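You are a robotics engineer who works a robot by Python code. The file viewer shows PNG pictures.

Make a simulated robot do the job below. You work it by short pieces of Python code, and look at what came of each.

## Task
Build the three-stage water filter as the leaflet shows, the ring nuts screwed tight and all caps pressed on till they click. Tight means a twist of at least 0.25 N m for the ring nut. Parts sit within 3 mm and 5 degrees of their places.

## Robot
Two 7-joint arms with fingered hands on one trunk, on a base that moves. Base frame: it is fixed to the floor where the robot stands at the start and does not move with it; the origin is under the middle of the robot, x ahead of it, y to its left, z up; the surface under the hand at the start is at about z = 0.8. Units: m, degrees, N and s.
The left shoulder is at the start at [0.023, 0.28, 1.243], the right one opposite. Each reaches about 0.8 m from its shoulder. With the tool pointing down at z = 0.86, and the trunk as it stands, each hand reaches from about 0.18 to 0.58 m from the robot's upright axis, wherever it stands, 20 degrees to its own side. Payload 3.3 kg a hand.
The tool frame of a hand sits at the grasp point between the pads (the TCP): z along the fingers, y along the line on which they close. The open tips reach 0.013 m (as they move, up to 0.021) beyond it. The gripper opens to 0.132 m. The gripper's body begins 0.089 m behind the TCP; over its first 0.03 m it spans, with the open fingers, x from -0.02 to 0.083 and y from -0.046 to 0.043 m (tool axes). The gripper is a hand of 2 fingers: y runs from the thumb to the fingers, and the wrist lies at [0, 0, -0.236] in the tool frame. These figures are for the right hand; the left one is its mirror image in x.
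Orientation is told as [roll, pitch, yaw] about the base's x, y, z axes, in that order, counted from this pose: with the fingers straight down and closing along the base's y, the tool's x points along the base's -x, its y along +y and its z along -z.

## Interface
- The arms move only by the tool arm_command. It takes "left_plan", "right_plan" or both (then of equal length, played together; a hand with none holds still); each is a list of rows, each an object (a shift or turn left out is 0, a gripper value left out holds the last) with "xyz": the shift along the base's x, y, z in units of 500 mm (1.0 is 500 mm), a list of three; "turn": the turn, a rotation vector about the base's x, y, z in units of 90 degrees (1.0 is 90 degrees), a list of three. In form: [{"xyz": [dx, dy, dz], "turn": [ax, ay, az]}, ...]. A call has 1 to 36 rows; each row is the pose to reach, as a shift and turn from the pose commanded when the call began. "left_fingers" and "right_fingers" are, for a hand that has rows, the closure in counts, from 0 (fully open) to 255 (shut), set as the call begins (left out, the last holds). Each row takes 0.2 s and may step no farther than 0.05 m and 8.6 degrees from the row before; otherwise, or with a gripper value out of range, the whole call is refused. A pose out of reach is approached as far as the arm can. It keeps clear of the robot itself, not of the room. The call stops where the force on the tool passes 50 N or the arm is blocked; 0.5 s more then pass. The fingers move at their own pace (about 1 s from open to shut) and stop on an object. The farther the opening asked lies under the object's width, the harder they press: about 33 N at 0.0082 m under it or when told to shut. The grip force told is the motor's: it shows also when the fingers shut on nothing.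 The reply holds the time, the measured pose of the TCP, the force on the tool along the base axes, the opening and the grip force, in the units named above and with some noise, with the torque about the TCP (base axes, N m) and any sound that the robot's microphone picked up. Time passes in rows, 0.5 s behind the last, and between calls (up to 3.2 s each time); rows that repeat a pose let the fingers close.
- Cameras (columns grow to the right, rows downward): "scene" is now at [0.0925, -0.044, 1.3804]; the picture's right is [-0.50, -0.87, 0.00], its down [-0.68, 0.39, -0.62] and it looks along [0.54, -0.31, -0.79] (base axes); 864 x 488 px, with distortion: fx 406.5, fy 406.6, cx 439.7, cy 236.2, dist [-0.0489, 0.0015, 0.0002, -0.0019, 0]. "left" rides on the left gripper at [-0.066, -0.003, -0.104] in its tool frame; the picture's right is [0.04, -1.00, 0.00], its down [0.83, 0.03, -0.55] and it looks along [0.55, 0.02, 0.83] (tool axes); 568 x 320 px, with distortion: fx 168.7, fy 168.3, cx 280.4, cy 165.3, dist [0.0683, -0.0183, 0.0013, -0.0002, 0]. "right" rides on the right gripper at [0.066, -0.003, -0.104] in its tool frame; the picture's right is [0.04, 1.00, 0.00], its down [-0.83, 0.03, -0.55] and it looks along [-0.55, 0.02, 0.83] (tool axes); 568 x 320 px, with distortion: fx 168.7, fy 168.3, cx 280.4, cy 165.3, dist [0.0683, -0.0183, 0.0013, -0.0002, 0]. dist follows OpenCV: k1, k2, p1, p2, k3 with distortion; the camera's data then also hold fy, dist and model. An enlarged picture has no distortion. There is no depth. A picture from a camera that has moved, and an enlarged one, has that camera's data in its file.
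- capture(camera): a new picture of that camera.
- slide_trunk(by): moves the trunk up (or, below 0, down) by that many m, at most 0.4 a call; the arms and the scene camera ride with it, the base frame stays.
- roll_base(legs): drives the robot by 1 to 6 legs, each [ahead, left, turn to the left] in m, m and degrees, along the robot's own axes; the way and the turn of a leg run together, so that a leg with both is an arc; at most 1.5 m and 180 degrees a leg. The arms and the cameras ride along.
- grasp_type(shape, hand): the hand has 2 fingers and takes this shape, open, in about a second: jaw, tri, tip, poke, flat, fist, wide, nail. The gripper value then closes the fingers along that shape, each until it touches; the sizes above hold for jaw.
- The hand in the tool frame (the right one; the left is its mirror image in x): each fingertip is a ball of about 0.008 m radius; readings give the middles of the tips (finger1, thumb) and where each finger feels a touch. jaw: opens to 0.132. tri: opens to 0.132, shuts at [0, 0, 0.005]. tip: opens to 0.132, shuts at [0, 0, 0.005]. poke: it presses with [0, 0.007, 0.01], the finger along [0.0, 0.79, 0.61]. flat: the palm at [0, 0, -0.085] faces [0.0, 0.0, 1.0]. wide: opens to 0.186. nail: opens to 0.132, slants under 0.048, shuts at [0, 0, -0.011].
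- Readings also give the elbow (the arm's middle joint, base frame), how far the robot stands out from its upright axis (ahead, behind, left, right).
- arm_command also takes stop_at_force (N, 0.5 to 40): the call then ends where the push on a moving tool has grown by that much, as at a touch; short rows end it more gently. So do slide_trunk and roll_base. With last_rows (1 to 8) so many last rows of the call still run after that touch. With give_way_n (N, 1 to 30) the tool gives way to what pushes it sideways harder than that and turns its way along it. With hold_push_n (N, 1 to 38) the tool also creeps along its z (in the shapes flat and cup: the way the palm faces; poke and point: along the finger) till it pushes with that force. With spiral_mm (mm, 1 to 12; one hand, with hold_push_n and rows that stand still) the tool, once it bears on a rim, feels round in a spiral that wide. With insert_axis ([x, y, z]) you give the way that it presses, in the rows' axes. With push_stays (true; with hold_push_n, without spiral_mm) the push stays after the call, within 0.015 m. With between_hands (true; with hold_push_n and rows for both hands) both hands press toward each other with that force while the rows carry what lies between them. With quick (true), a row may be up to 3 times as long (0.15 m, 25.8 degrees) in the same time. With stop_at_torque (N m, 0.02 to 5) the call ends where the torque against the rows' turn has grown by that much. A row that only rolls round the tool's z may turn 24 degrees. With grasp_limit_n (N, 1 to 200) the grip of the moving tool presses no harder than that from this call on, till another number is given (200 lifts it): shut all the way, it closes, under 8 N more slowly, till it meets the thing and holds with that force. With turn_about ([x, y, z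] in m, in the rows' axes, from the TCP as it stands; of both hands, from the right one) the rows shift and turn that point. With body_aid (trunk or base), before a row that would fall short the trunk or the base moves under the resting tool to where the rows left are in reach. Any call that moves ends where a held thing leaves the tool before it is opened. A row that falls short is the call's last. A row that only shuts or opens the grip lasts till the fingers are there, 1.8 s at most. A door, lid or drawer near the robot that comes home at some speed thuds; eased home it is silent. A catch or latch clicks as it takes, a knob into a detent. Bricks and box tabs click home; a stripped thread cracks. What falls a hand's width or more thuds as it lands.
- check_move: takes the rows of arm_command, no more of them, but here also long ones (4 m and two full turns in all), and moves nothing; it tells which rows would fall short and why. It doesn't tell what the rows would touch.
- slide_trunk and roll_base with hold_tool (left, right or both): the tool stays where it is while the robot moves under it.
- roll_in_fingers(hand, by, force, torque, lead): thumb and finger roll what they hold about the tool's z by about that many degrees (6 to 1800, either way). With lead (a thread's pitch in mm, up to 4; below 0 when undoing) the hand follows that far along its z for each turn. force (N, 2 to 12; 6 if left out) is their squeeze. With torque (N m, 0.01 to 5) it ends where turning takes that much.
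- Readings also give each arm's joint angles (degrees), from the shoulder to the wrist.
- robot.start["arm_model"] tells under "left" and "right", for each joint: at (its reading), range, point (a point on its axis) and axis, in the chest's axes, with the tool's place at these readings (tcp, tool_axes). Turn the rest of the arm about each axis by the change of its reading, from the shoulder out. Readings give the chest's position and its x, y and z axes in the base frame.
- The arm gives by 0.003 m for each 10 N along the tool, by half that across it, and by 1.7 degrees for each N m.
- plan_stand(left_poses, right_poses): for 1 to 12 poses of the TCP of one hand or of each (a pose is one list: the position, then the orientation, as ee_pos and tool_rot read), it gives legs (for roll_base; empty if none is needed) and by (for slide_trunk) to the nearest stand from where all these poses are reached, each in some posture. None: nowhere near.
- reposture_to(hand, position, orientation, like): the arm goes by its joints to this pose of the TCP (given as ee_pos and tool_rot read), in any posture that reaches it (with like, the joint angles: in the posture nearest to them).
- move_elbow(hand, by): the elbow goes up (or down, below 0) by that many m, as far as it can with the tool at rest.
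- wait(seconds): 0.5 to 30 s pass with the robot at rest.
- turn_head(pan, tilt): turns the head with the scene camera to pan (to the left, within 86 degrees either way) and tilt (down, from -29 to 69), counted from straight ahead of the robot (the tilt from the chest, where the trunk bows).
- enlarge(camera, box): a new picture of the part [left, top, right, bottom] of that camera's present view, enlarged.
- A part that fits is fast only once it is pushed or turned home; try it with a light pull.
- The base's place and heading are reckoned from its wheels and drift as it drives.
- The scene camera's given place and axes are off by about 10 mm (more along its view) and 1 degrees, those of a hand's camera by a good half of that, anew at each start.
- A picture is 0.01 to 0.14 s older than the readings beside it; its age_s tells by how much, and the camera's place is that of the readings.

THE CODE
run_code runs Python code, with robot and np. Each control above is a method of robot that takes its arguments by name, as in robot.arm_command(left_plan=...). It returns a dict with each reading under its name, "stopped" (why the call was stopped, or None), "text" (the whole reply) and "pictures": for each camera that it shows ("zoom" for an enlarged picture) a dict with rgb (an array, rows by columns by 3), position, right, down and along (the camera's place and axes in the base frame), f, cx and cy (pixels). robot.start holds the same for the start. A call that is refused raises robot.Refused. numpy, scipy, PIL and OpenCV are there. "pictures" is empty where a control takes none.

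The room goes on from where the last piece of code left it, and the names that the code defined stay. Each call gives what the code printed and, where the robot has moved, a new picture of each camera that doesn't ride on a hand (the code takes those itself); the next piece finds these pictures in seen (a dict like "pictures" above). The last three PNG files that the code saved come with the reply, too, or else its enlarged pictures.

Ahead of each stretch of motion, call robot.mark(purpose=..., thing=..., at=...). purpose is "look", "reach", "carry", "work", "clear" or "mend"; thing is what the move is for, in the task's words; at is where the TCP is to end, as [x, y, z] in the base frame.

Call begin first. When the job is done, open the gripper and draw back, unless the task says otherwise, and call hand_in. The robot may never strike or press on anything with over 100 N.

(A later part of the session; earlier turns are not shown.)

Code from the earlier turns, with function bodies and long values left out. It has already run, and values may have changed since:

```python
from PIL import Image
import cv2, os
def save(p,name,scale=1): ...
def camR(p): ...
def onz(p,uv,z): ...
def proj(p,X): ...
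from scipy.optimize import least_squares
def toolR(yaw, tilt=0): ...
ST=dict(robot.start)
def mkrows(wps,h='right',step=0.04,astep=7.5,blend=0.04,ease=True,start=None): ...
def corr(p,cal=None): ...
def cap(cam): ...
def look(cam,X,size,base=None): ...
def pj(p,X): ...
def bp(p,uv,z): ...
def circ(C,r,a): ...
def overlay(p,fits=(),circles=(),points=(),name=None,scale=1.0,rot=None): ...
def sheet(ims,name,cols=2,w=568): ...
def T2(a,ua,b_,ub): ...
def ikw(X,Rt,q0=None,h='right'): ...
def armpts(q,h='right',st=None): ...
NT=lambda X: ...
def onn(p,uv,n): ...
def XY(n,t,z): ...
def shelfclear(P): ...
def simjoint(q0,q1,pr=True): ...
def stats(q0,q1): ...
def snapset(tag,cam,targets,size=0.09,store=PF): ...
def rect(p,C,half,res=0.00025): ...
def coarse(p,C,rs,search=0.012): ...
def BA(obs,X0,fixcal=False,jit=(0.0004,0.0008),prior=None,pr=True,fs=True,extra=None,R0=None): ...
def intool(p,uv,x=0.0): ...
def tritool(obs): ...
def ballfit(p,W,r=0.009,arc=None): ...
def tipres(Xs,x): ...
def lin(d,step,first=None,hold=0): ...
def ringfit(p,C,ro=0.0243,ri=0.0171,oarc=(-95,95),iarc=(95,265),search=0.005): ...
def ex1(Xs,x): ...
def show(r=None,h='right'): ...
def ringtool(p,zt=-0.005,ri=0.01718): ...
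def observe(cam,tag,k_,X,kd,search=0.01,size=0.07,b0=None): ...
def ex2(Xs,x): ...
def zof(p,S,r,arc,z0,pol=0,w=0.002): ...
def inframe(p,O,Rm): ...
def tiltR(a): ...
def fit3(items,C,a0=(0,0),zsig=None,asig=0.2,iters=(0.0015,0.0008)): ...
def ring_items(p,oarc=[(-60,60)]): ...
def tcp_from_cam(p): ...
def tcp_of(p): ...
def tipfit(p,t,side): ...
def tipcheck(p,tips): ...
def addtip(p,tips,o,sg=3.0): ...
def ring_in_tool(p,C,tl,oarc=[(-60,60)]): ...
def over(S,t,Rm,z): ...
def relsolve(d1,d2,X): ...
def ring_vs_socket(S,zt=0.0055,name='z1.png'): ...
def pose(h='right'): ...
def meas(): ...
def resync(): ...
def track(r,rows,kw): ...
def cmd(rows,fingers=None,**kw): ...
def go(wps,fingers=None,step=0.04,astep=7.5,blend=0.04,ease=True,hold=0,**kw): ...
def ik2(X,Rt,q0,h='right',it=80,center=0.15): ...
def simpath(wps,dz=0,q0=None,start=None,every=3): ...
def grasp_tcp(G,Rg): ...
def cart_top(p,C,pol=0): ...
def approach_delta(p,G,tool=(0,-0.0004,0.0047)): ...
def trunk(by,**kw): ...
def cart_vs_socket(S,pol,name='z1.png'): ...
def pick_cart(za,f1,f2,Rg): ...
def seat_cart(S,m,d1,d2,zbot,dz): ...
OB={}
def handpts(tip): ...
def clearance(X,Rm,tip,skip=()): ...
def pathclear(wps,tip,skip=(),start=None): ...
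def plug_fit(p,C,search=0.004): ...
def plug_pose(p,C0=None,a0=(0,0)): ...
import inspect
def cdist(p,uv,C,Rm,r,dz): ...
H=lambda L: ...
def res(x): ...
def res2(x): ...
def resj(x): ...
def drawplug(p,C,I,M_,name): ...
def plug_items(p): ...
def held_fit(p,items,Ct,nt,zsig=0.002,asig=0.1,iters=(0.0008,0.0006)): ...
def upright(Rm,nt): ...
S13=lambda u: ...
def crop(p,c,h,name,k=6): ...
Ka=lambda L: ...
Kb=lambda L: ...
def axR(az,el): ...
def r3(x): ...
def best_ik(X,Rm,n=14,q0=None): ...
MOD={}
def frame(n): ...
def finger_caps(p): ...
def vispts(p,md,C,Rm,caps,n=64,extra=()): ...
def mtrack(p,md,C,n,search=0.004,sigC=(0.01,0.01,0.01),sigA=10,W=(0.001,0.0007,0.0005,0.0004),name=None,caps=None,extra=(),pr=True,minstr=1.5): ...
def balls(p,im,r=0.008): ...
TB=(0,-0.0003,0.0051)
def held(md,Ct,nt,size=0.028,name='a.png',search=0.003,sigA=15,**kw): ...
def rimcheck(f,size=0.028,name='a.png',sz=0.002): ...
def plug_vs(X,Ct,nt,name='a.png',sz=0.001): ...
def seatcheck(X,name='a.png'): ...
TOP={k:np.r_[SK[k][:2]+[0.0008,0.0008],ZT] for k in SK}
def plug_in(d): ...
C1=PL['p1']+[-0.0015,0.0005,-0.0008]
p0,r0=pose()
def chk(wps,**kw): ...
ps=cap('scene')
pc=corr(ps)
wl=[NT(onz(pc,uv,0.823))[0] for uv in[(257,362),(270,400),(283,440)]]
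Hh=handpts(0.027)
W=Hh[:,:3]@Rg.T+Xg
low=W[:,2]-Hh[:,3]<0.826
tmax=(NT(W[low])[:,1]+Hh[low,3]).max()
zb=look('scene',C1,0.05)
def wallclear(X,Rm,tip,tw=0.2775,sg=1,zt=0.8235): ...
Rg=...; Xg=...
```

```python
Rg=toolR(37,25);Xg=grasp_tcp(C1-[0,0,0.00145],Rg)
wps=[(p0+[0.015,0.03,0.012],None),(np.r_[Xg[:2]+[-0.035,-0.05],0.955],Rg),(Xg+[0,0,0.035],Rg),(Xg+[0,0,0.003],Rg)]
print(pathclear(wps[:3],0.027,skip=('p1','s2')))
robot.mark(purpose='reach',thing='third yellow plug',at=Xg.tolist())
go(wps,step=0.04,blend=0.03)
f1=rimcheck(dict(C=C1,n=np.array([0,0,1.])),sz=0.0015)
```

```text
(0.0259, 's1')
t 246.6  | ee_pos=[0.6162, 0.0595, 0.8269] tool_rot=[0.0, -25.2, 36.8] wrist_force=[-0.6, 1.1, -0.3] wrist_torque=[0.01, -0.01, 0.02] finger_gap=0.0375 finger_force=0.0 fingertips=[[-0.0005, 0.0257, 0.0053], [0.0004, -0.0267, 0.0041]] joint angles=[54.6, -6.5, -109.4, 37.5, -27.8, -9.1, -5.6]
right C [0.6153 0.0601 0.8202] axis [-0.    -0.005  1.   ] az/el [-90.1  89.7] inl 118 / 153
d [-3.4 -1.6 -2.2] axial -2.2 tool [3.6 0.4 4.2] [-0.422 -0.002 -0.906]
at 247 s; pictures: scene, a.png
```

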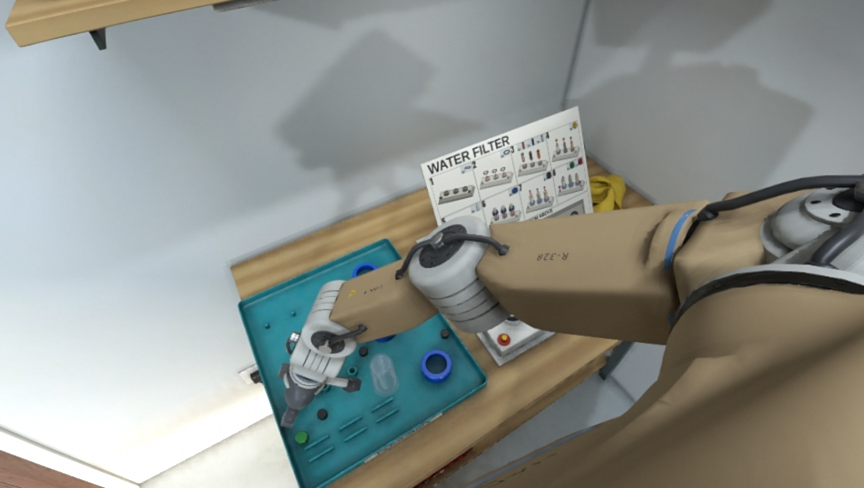

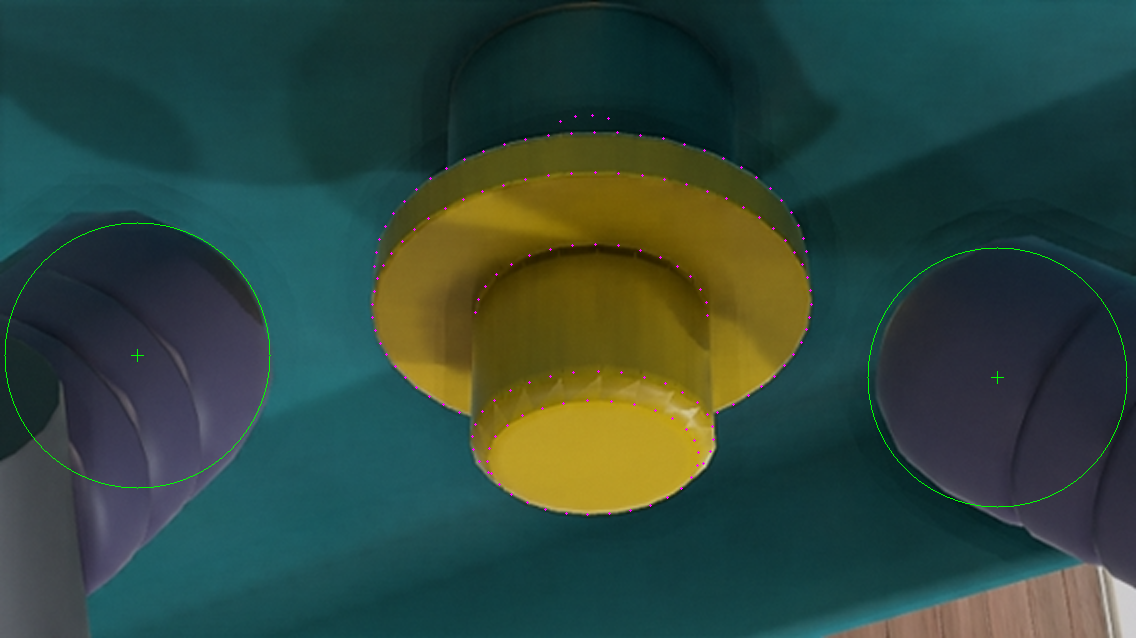

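```python
cmd(lin(f1['d'],0.005))
f1=rimcheck(f1,sz=0.0015)
if np.linalg.norm(f1['d'])<0.002:
    cmd([{'xyz':(f1['d']*0.8/0.5).tolist()}]*4,fingers=255,grasp_limit_n=7)
    f1=rimcheck(f1,sz=0.0015)
    if abs(f1['d'][2])<0.0018 and 0.019<ST['right_finger_gap']<0.024:
        robot.mark(purpose='carry',thing='yellow plug to the white cartridge',at=[0.419,-0.332,0.937])
        cmd(lin([0,0,0.025],0.008))
        f1=held(MOD['plug'],f1['Ct'],f1['nt'],name='b.png')
```

```text
t 248.1  | ee_pos=[0.6132, 0.0572, 0.8236] tool_rot=[0.1, -25.2, 36.7] wrist_force=[1.0, -0.3, 0.4] wrist_torque=[0.04, 0.01, 0.01] finger_gap=0.0375 finger_force=0.1 fingertips=[[-0.0005, 0.0257, 0.0053], [0.0004, -0.0267, 0.0041]] joint angles=[54.5, -5.2, -109.4, 39.6, -27.5, -10.1, -5.5]
right C [0.6146 0.0578 0.822 ] axis [-0.002 -0.002  1.   ] az/el [-132.6   89.9] inl 124 / 154
d [ 0.9  2.  -0.2] axial -0.2 tool [-2.3  0.8  4.8] [-0.422  0.001 -0.906]
at 248 s; pictures: scene, a.png
```

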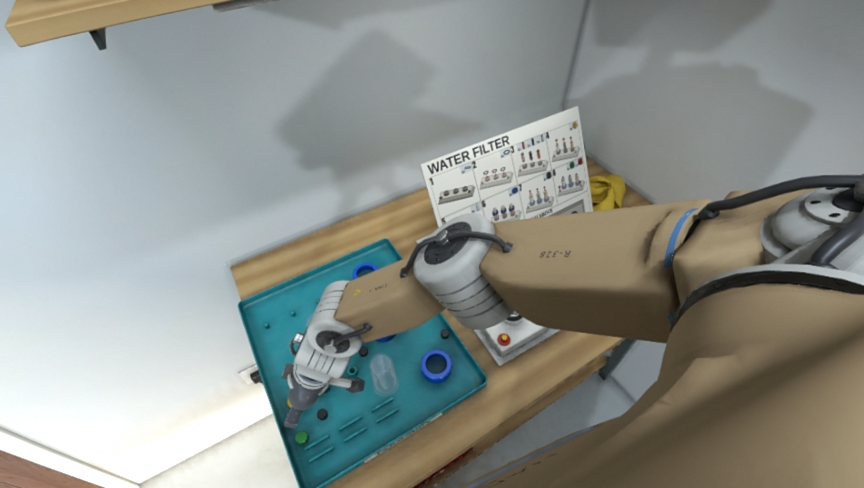

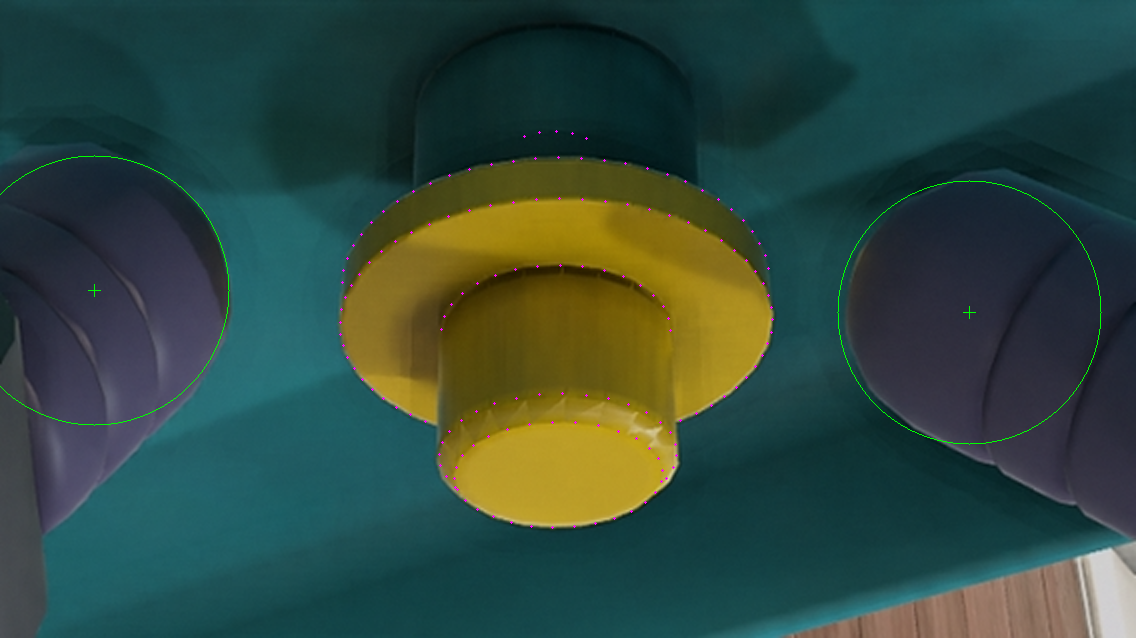

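```python
cmd([{'xyz':(f1['d']*0.6/0.5).tolist()}]*4,fingers=255,grasp_limit_n=7)
f1=rimcheck(f1,sz=0.0015)
if abs(f1['d'][2])<0.0018 and 0.019<ST['right_finger_gap']<0.024:
    robot.mark(purpose='carry',thing='yellow plug to the white cartridge',at=[0.419,-0.332,0.937])
    cmd(lin([0,0,0.025],0.008))
    f1=held(MOD['plug'],f1['Ct'],f1['nt'],name='b.png')
```

```text
t 249.4  | ee_pos=[0.6118, 0.0569, 0.8246] tool_rot=[0.1, -25.1, 36.8] wrist_force=[-0.5, 0.4, 0.5] mean force=[0.36, 0.06, 0.2] wrist_torque=[-0.04, 0.02, 0.0] finger_gap=0.024 finger_force=6.7 fingertips=[[0.0, 0.0198, 0.0044], [0.0002, -0.0194, 0.0037]] touch=[[0.0001, 0.0132, 0.0051], [-0.0003, -0.0125, 0.0044]] joint angles=[54.5, -5.3, -109.3, 39.5, -27.6, -10.1, -5.5]
right C [0.614  0.0591 0.8224] axis [ 0.01  -0.006  1.   ] az/el [-30.8  89.4] inl 97 / 125
d [0.5 0.7 0.3] axial 0.3 tool [-1.5 -0.   3.9] [-0.428 -0.008 -0.904]
at 249 s; pictures: scene, a.png
```

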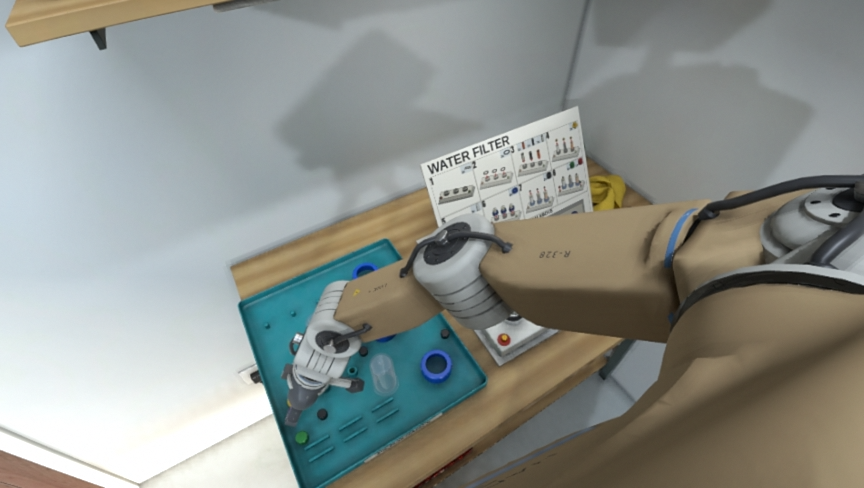

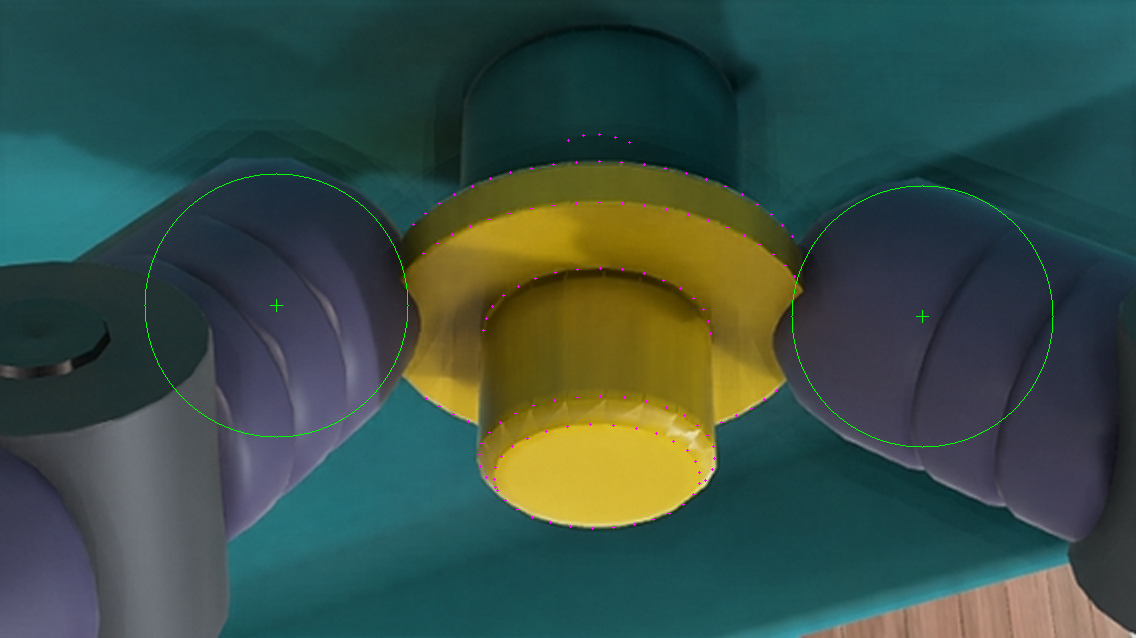

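```python
Ct,nt=f1['Ct'],f1['nt']
robot.mark(purpose='carry',thing='yellow plug to the white cartridge',at=[0.419,-0.332,0.937])
Rg=upright(toolR(-12,25),nt);Xh=TOP['s1']+[-0.0008,-0.0005,0.021]-Rg@Ct
p0,r0=pose()
wps=[(np.r_[p0[:2],0.96],None),(Xh+[0.025,0.045,0.02],Rg),(Xh,Rg)]
print(pathclear(wps,0.02,skip=('p1',)))
rows=lin([0,0,0.016],0.008)+[{'xyz':(np.array(w['xyz'])+[0,0,0.032]).tolist(),'turn':w['turn']} for w in mkrows(wps,step=0.035,blend=0.035,start=(p0+[0,0,0.016],r0))]
t=robot.check_move(right_plan=rows)['text'];print(t[:60]);assert t.startswith('every')
cmd(rows)
d,f1,g=plug_vs(TOP['s1'],Ct,nt)
```

```text
(0.011, 's1')
every row is in reach
right fingertips at the last pose, as 
t 254.7  | ee_pos=[0.4146, -0.3331, 0.9531] tool_rot=[-0.6, -25.5, -11.9] wrist_force=[-0.3, 0.2, 0.2] wrist_torque=[0.01, -0.01, -0.04] finger_gap=0.0235 finger_force=7.2 fingertips=[[-0.0001, 0.0184, 0.0033], [0.0002, -0.0194, 0.0037]] touch=[[-0.0005, 0.0135, 0.0046], [-0.0004, -0.0128, 0.0042]] joint angles=[60.2, 79.6, -105.1, 118.8, -24.6, -36.3, 18.5]
right C [ 0.4176 -0.3327  0.9499] axis [0.004 0.003 1.   ] az/el [39.  89.7] inl 82 / 120
right C [ 0.4188 -0.3321  0.9293] axis [-0.002  0.     1.   ] az/el [174.6  89.9] inl 120 / 152
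tip to hole mm [ 1.2  0.7 -7.6] plug in tool [-1.5 -0.1  4.2]
at 255 s; pictures: scene, a.png
```

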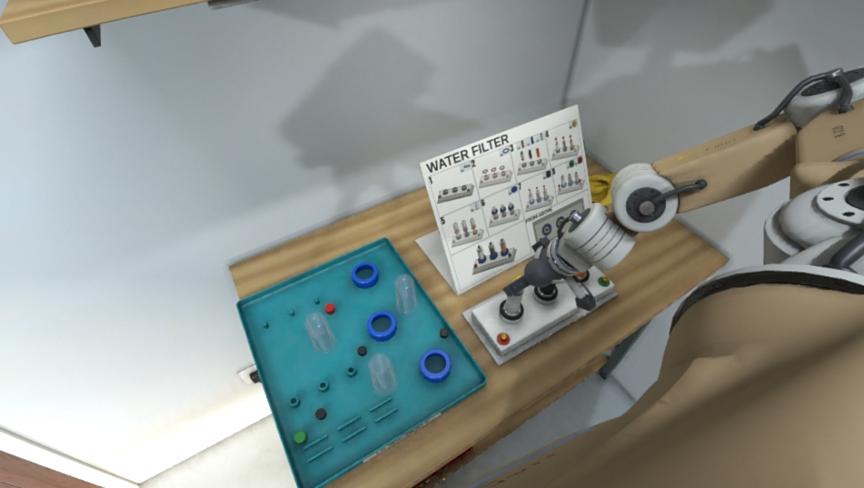

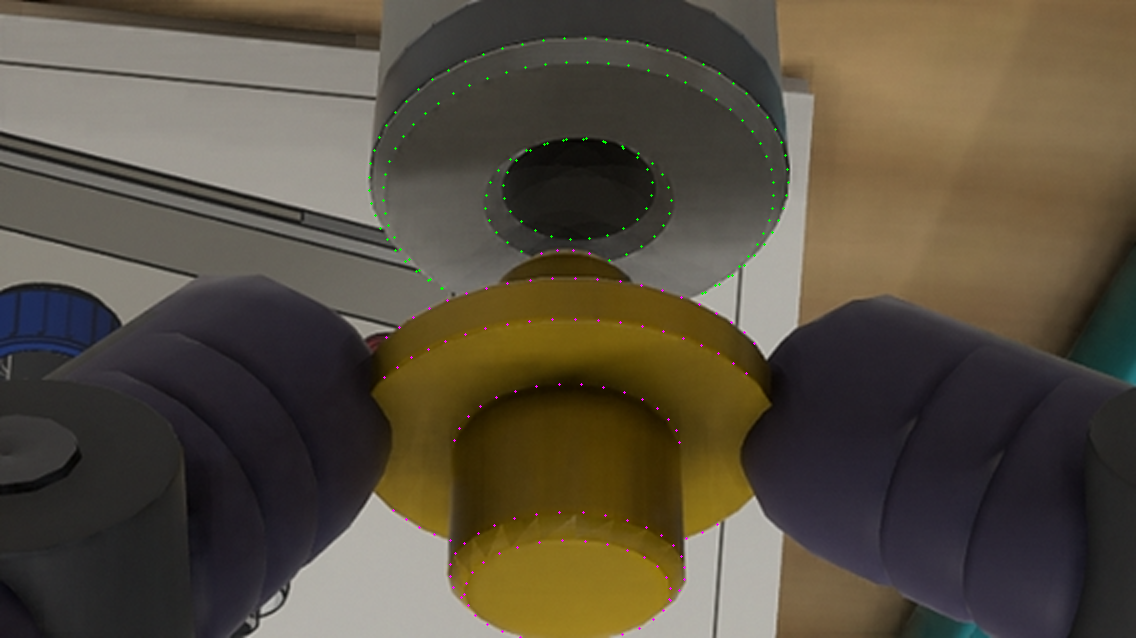

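```python
r=plug_in(d*[0.8,0.8,1])
d,f1,g=plug_vs(g['C'],Ct,nt)
if d[2]>0.005 and f1['n'][2]>0.995 and not r['stopped']:
    p0,r0=pose();robot.mark(purpose='clear',thing='yellow plug',at=(p0+[0,0,0.026]).tolist())
    cmd([{'xyz':[0,0,0]}]+lin([0,0,0.026],0.013),fingers=140,grasp_limit_n=200)
    fs=seatcheck(g['C'],'b.png');OB['s1'][2]=0.943;OB['p1']=[OB['p1'][0],0.0095,0.819]
    zb=look('scene',np.r_[OB['bnear'][0],0.85],0.07);save(zb,'c.png',1.3)
```

```text
t 256.2  | ee_pos=[0.4156, -0.334, 0.9369] tool_rot=[-0.6, -25.5, -12.0] wrist_force=[-0.6, -0.4, 0.7] wrist_torque=[-0.02, 0.04, 0.02] finger_gap=0.0235 finger_force=7.0 fingertips=[[-0.0001, 0.0184, 0.0033], [0.0002, -0.0194, 0.0037]] touch=[[-0.0003, 0.0136, 0.005], [0.0007, -0.013, 0.004]] joint angles=[57.8, 77.5, -106.0, 115.8, -20.5, -36.1, 16.6]
right C [ 0.419  -0.3339  0.934 ] axis [-0.001  0.004  1.   ] az/el [109.8  89.8] inl 85 / 120
right C [ 0.4192 -0.3336  0.9296] axis [-0. -0.  1.] az/el [-92.  90.] inl 41 / 45
tip to hole mm [0.2 0.4 8.6] plug in tool [-1.5 -0.1  4.1]
t 258.1  | ee_pos=[0.4153, -0.3313, 0.9624] tool_rot=[-0.6, -25.5, -11.9] wrist_force=[0.3, 0.3, -0.4] wrist_torque=[-0.02, 0.01, 0.02] finger_gap=0.0595 finger_force=0.1 fingertips=[[0.0, 0.0376, 0.005], [0.0004, -0.0371, 0.0038]] joint angles=[60.9, 80.4, -103.5, 120.4, -27.7, -36.5, 20.2]
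right C [ 0.4201 -0.3335  0.9326] axis [ 0.008 -0.     1.   ] az/el [-1.4 89.5] inl 119 / 150
at 258 s; pictures: scene, a.png, b.png, c.png
```

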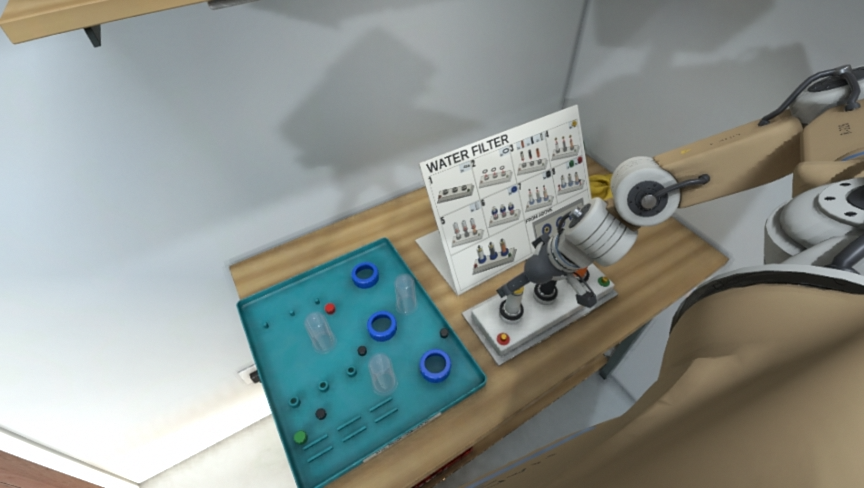

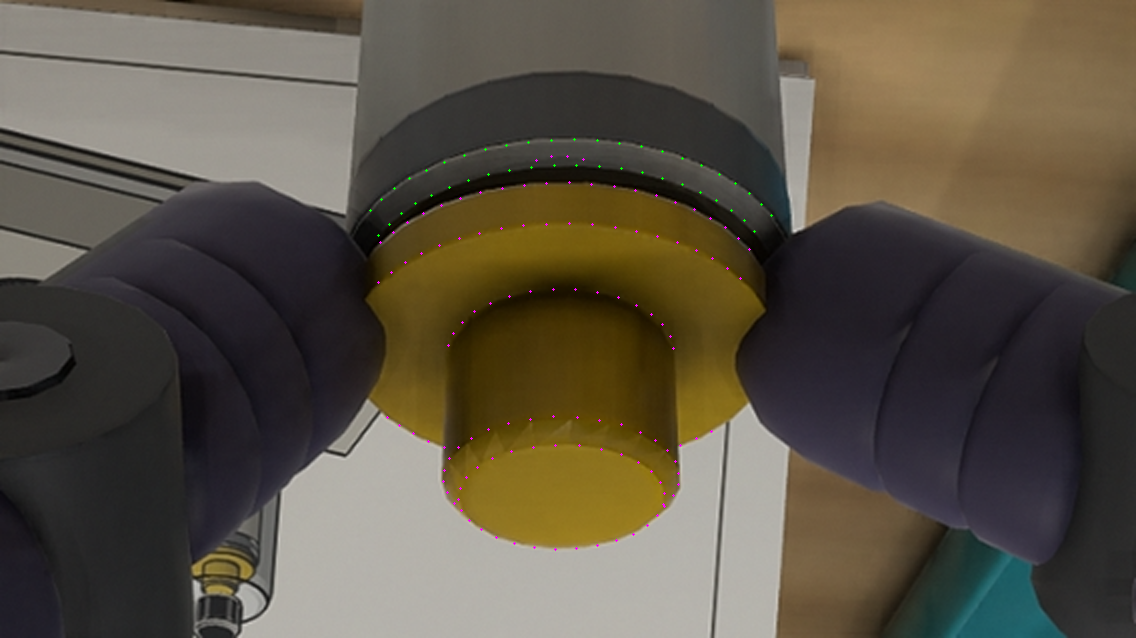

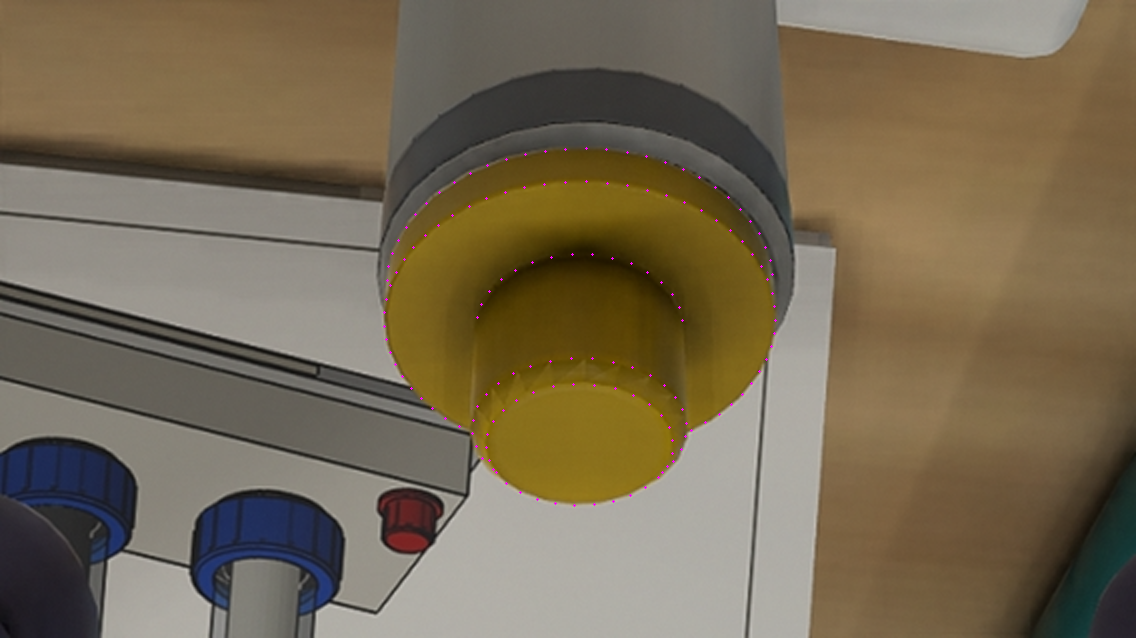

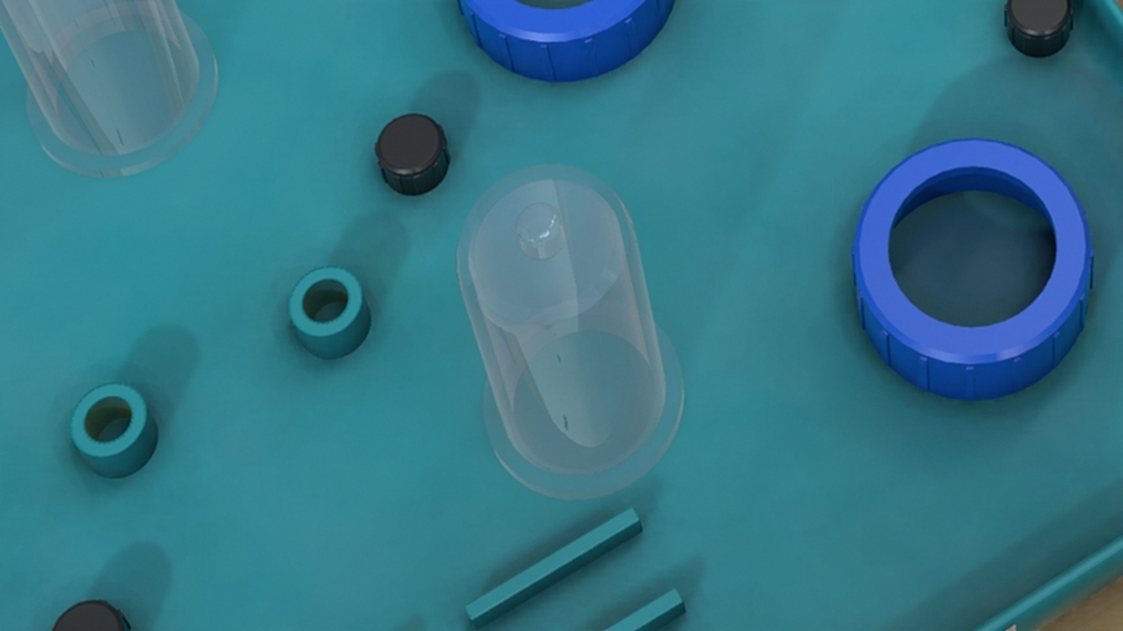

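```python
def enh(im,lo=1,hi=99):
    a,b=np.percentile(im,[lo,hi]);return np.clip((im.astype(float)-a)/(b-a)*255,0,255).astype(np.uint8)
ZB={}
ims=[]
for k in('bnear','bright','bfar'):
    X=np.r_[OB[k][0],0.85];z=look('scene',X,0.02);ZB[k]=z;u=pj(corr(z),X)[0].astype(int);print(k,u)
    im=z['rgb'][max(0,u[1]-180):max(0,u[1]-180)+360,u[0]-130:u[0]+130]
    ims.append(cv2.resize(enh(im[...,0]),None,fx=2,fy=2,interpolation=cv2.INTER_CUBIC))
Image.fromarray(np.hstack(ims)).save('a.png')
```

```text
bnear [434 243]
bright [438 245]
bfar [441 243]
at 258 s; pictures: a.png
```

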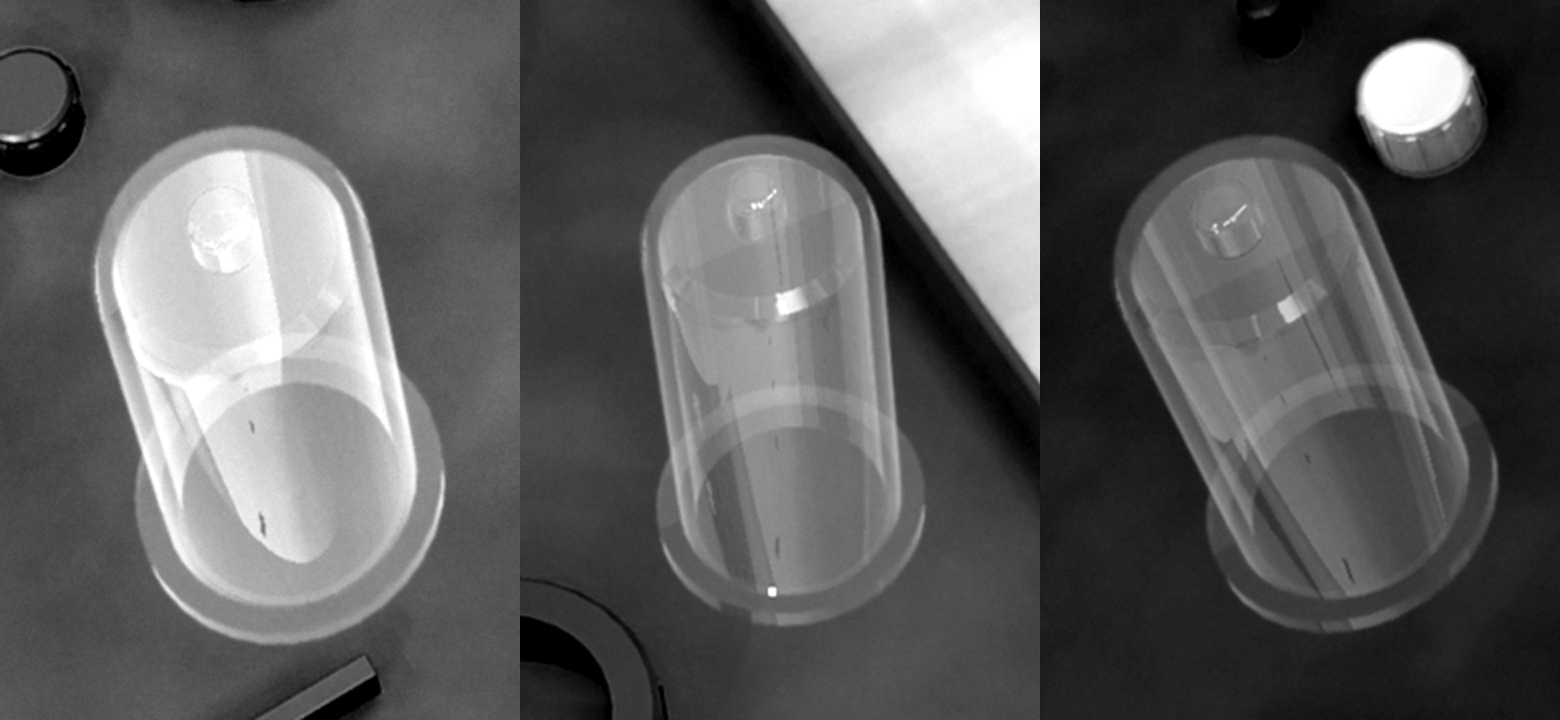

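```python
U={'bnear':(434,243,0),'bright':(438,245,520),'bfar':(441,243,1040)}
def Kk(k,L): u=U[k];return (np.array(L,float)-[u[2],0]+0.5)/2-0.5+[u[0]-130,u[1]-180]
PK={'bnear':dict(fl=[(136,520),(150,572),(200,622),(280,644),(350,625),(410,575),(438,520)],ft=[(443,465),(432,410),(408,372),(300,336),(250,345),(145,455)],bf=[(182,560),(225,595),(285,604),(345,585),(395,540),(415,480)],ii=[(200,435),(245,395),(300,382),(360,405)],tc=[(96,270),(108,205),(352,185),(265,362),(315,335),(345,300)],tt=[(250,345),(300,318),(330,288),(245,126)],nf=[(190,245),(220,273),(252,255)],nt=[(195,205),(225,187),(250,200)]),
'bright':dict(fl=[(660,540),(700,598),(770,626),(850,610),(905,562),(924,515)],ft=[(920,470),(897,425),(790,385),(740,392),(667,458)],bf=[(690,550),(730,583),(780,593),(840,578),(885,540)],ii=[(715,462),(750,435),(800,427),(850,447)],tc=[(643,240),(655,195),(872,195),(720,315),(780,318),(825,302)],tt=[(720,292),(780,293),(825,280),(765,135)],nf=[(733,225),(755,240),(782,225)],nt=[(735,180),(757,169),(778,180)]),
'bfar':dict(fl=[(1210,540),(1250,603),(1325,632),(1400,618),(1465,565),(1495,500)],ft=[(1495,455),(1475,408),(1360,365),(1300,385),(1212,492)],bf=[(1265,570),(1310,597),(1370,593),(1430,555),(1463,500)],ii=[(1280,455),(1325,418),(1375,408)],tc=[(1115,265),(1130,212),(1345,178),(1230,343),(1290,322)],tt=[(1230,320),(1280,303),(1260,137)],nf=[(1203,245),(1228,258),(1260,240)],nt=[(1195,200),(1225,178)])}
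nm=['R','h','rb','ri','Hc','rt','Ht','rn','Hn']
def rb_(x):
    R_,h,rb,ri,Hc,rt,Ht,rn,Hn=x[6:];o=[]
    for i,k in enumerate(PK):
        C=np.r_[x[2*i:2*i+2],0.8035]
        for key,(r,z) in dict(fl=(R_,0),ft=(R_,h),bf=(rb,h),ii=(ri,0),tc=(rb,Hc),tt=(rt,Ht),nf=(rn,Ht),nt=(rn*0.85,Hn)).items(): o.append(cdist(ZB[k],Kk(k,PK[k][key]),C,np.eye(3),r,z))
    return np.concatenate(o)*1e3
sb=least_squares(rb_,np.r_[np.concatenate([OB[k][0] for k in PK]),0.0243,0.003,0.02,0.0172,0.089,0.018,0.091,0.005,0.099],x_scale=1e-3,loss='soft_l1',f_scale=0.3)
print(sb.x[:6].round(4),dict(zip(nm,(sb.x[6:]*1e3).round(1))),np.std(sb.fun))
```

```text
[ 0.5218 -0.0744  0.6096 -0.2245  0.6731 -0.0523] {'R': np.float64(24.5), 'h': np.float64(2.1), 'rb': np.float64(19.3), 'ri': np.float64(17.3), 'Hc': np.float64(87.9), 'rt': np.float64(16.8), 'Ht': np.float64(90.7), 'rn': np.float64(5.1), 'Hn': np.float64(98.0)} 0.4118906047055017
at 258 s; pictures: none, as the robot has not moved
```

```python
BW={k:np.r_[sb.x[2*i:2*i+2],0.8035] for i,k in enumerate(PK)}
MOD['bowl']=dict(c=[(24.5,0),(24.5,2.5),(19.5,2.5),(19.5,88),(5.1,90.7)],s=[(24.5,0,2.5),(19.5,2.5,88),(17,88,90.7),(5.1,90.7,98)],l=[(19.5,5,86)])
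src=inspect.getsource(vispts).replace("    L=np.vstack(L);T=np.vstack(T);","""    for r,z0,z1 in md.get('l',[]):
        ph=np.arctan2(o[1],o[0]);da=np.arccos(min(1,r/np.hypot(o[0],o[1])))
        for a in(ph-da,ph+da):
            z=np.arange(z0,z1,2.);L.append(np.c_[r*np.cos(a)+0*z,r*np.sin(a)+0*z,z]);T.append(np.tile([0,0,1.],(len(z),1)));I+=[-1]*len(z)
    L=np.vstack(L);T=np.vstack(T);""")
exec(src)
G=BW['bnear']+[0,0,0.076];Rg=toolR(-5,8);Xg=grasp_tcp(G,Rg);p0,r0=pose()
wps=[(p0+[0.01,0.03,0.01],None),(Xg+[0,-0.005,0.065],Rg),(Xg,Rg)]
print(pathclear(wps,0.038,skip=('bnear','s1')))
robot.mark(purpose='reach',thing='first clear bowl',at=Xg.tolist())
go(wps,blend=0.03)
za=look('right',BW['bnear']+[0,0,0.055],0.055);f1=mtrack(za,MOD['bowl'],BW['bnear'],[0,0,1],search=0.004,sigC=(0.004,0.004,0.001),sigA=1,minstr=1.0)
Image.fromarray(balls(za,f1['im'])).save('a.png')
d=approach_delta(za,f1['C']+[0,0,0.076],TB);print(d*1e3)
```

```text
(0.0333, 's2')
t 261.2  | ee_pos=[0.521, -0.0738, 0.8863] tool_rot=[0.1, -8.1, -5.1] wrist_force=[0.1, 0.0, 0.0] wrist_torque=[-0.03, 0.01, 0.01] finger_gap=0.0592 finger_force=0.1 fingertips=[[0.0, 0.0376, 0.005], [0.0004, -0.0371, 0.0038]] joint angles=[64.5, 16.5, -101.6, 80.7, -61.8, -27.9, 54.4]
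right C [ 0.5172 -0.0739  0.8053] axis [ 0.021 -0.     1.   ] az/el [-0.3 88.8] inl 97 / 337
[-4.3917  0.0545  0.6099]
at 261 s; pictures: scene, a.png
```

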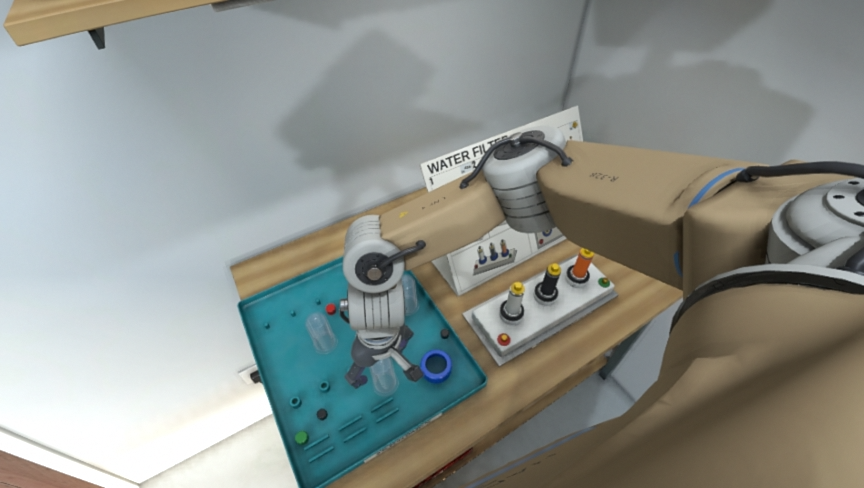

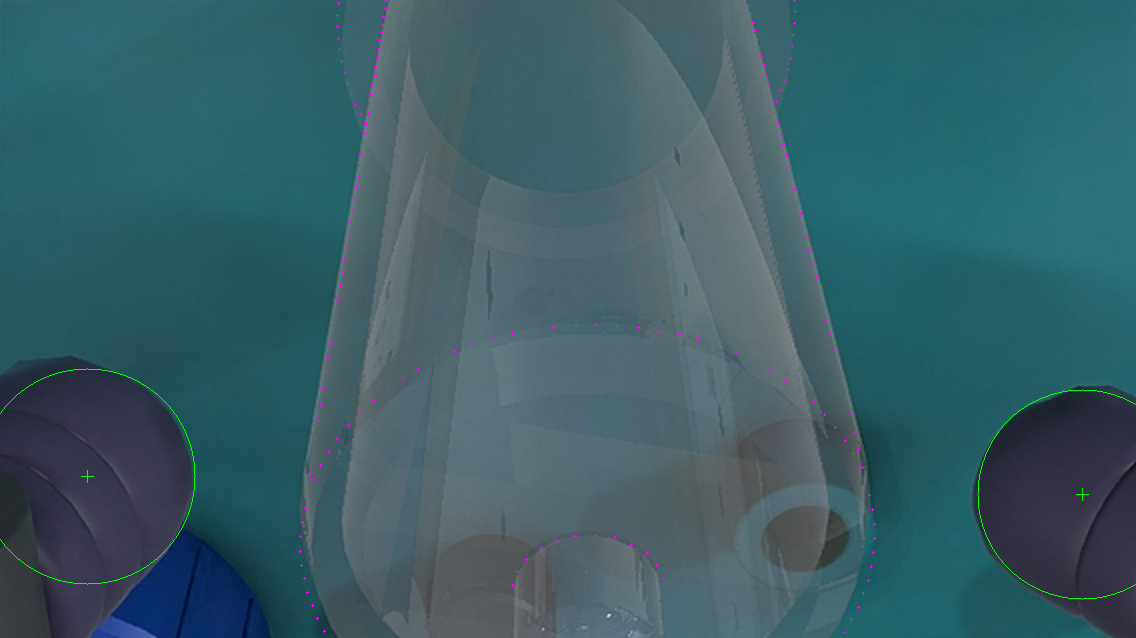

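```python
pb=cap('right');pc=corr(pb);print(proj(pc,BW['bnear']),proj(pc,BW['bnear']+[0,0,0.098]))
z1=look('right',BW['bnear'],0.03,pb);z2=look('right',BW['bnear']+[0,0,0.092],0.028,pb)
for z,n_ in((z1,'a.png'),(z2,'b.png')):
    Image.fromarray(cv2.resize(enh(z['rgb'][...,0]),None,fx=2,fy=2,interpolation=cv2.INTER_CUBIC)).save(n_)
```

```text
[[282.8177 110.4083]] [[285.0494 175.1889]]
at 261 s; pictures: a.png, b.png
```

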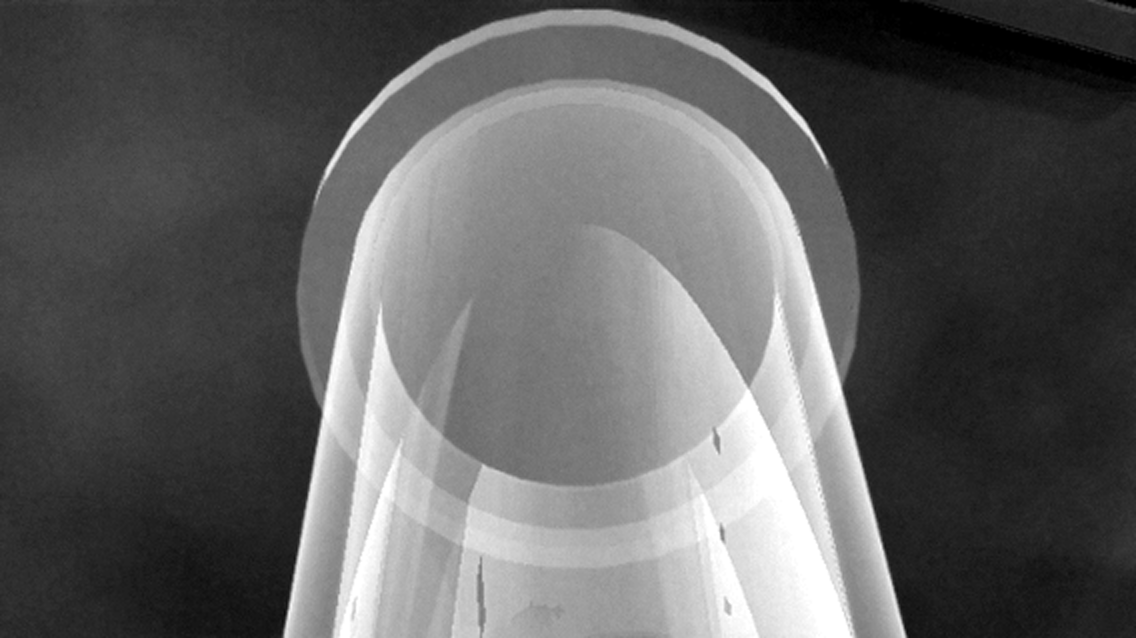

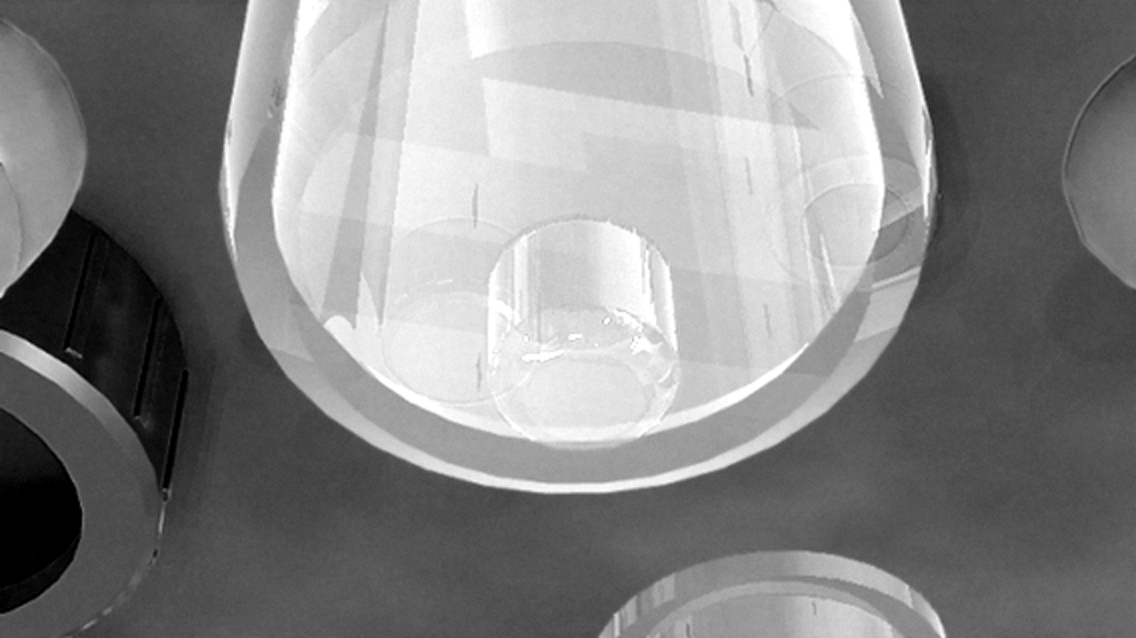

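```python
P1=dict(fl=[(330,170),(390,82),(470,32),(578,9),(680,25),(760,72),(825,155)],ft=[(297,295),(310,385),(860,290),(845,380),(400,92),(578,24),(750,80),(578,567),(450,537),(700,542)],bf=[(375,200),(440,122),(578,78),(700,110),(780,185)],ii=[(385,340),(420,420),(490,468),(575,486),(680,462),(745,395)],sl=[(345,290),(320,430),(285,632),(815,290),(850,420),(903,632)])
P2=dict(tt=[(300,390),(420,466),(575,493),(720,470),(850,390)],sl=[(243,10),(225,140),(903,10),(930,130)],nf=[(492,275),(530,230),(583,218),(640,235),(672,275)],nt=[(505,410),(545,442),(590,447),(640,435),(672,395)])
def sil(p,uv,C,r):
    pc=corr(p);v=bp(pc,uv,0.8)[:,:2]-pc['position'][:2];v/=np.linalg.norm(v,axis=1)[:,None];w=C[:2]-pc['position'][:2];return np.abs(v[:,0]*w[1]-v[:,1]*w[0])-r
def rb2(x):
    R_,h,rb,ri,rt,Ht,rn,Hn,rn2=x[2:];C=np.r_[x[:2],0.8035];I=np.eye(3)
    return np.r_[cdist(z1,H(P1['fl']),C,I,R_,0),cdist(z1,H(P1['ft']),C,I,R_,h),cdist(z1,H(P1['bf']),C,I,rb,h),cdist(z1,H(P1['ii']),C,I,ri,0),sil(z1,H(P1['sl']),C,rb),sil(z2,H(P2['sl']),C,rb),cdist(z2,H(P2['tt']),C,I,rt,Ht),cdist(z2,H(P2['nf']),C,I,rn,Ht),cdist(z2,H(P2['nt']),C,I,rn2,Hn)]*1e3
sb2=least_squares(rb2,np.r_[BW['bnear'][:2],0.0243,0.003,0.02,0.0172,0.018,0.091,0.005,0.099,0.005],x_scale=1e-3,loss='soft_l1',f_scale=0.2)
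print(sb2.x[:2],(sb2.x[2:]*1e3).round(1),sb2.fun.round(1))
print(approach_delta(z1,np.r_[sb2.x[:2],0.8795],TB)*1e3)
```

```text
[ 0.5202 -0.0739] [24.3  4.  20.2 17.8 17.1 90.7  4.8 98.7  4.5] [-0.3  0.1 -0.  -0.   0.1  0.1  0.   0.1  0.2  0.1  0.  -0.2 -0.  -0.1 -0.2 -0.3  0.2 -0.2  0.1  0.  -0.   0.1 -0.3  0.3 -0.  -0.   0.3 -0.2 -0.   0.   0.
 -0.1  0.  -0.1  0.3  0.   0.  -0.2  0.7 -0.1 -0.5 -0.1  0.4  0.1 -0.  -0.1 -0.1  0.2 -0.   0.  -0.1  0.1  0. ]
[-1.4351  0.0766 -1.1582]
at 261 s; pictures: none, as the robot has not moved
```

```python
MOD['bowl']=dict(c=[(24.3,0),(24.3,3.8),(20.15,3.8),(17.1,90.7),(4.8,90.7)],s=[(24.3,0,3.8),(20.15,3.8,87),(17.1,87,90.7),(4.8,90.7,98.7)],l=[(20.15,6,85)])
def redpic(p):
    q=dict(p);r_=p['rgb'].astype(float);q['rgb']=np.clip(np.stack([r_[...,0]*2,r_[...,1]*0.8,r_[...,2]*0.8],2),0,255).astype(np.uint8);return q
def bowlfit(C,n,sigC=(0.003,0.003,0.0007),sigA=3,name='a.png',search=0.003,cam='right',extra=()):
    C=np.array(C);n=np.array(n,float);p=cap(cam);za=look(cam,C+n*0.056,0.052 if cam=='right' else 0.03,p)
    if cam=='right':
        pc=corr(p);u=proj(pc,np.array([C,C+n*0.091]));dep=[np.dot(X-pc['position'],pc['along']) for X in(C,C+n*0.091)]
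        t=u[0,1]-0.029*p['f']/dep[0];b=u[1,1]+0.02*p['f']/dep[1];w=(b-t)*568/320;c=u[:,0].mean()
        za=dict(robot.enlarge(camera=cam,box=[int(c-w/2),int(max(t,0)),int(c+w/2),int(b)])['pictures']['zoom']);za['cam']=cam
    f=mtrack(redpic(za),MOD['bowl'],C,n,search=search,sigC=sigC,sigA=sigA,minstr=1.5,W=(0.0012,0.0009,0.0006,0.0005),name=name,extra=extra)
    if cam=='right':
        Pc,Rc_=tcp_of(za);f['Ct']=Rc_.T@(f['C']-Pc);f['nt']=Rc_.T@f['n'];Bc=Pc+Rc_@np.array(TB);v=Bc-f['C'];h=v@f['n'];print('in tool',(f['Ct']*1e3).round(1),f['nt'].round(3),'grip height',round(h*1e3,1),'off axis',((v-h*f['n'])*1e3).round(1))
    return f
cmd([{'xyz':[-0.001/0.5,0,0]}]*3,fingers=255,grasp_limit_n=14)
f1=bowlfit(np.r_[sb2.x[:2],0.8035],[0,0,1])
```

```text
t 262.2  | ee_pos=[0.5199, -0.0757, 0.8853] tool_rot=[0.0, -8.1, -5.1] wrist_force=[0.8, 0.1, 0.4] mean force=[-0.14, 0.37, 0.05] wrist_torque=[-0.03, 0.03, 0.0] finger_gap=0.0375 finger_force=0.8 fingertips=[[0.0, 0.0273, 0.0049], [0.0003, -0.0267, 0.0056]] touch=[[0.0, 0.021, 0.0047], [-0.0002, -0.0188, 0.0047]] joint angles=[64.4, 16.7, -101.6, 81.0, -61.8, -28.0, 54.4]
right C [ 0.5201 -0.0746  0.8034] axis [-0.003 -0.     1.   ] az/el [-172.8   89.8] inl 279 / 333
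in tool [11.2  0.2 80.7] [-0.136  0.001 -0.991] grip height 76.4 off axis [ 0.8 -0.7  0. ]
at 262 s; pictures: scene, a.png
```

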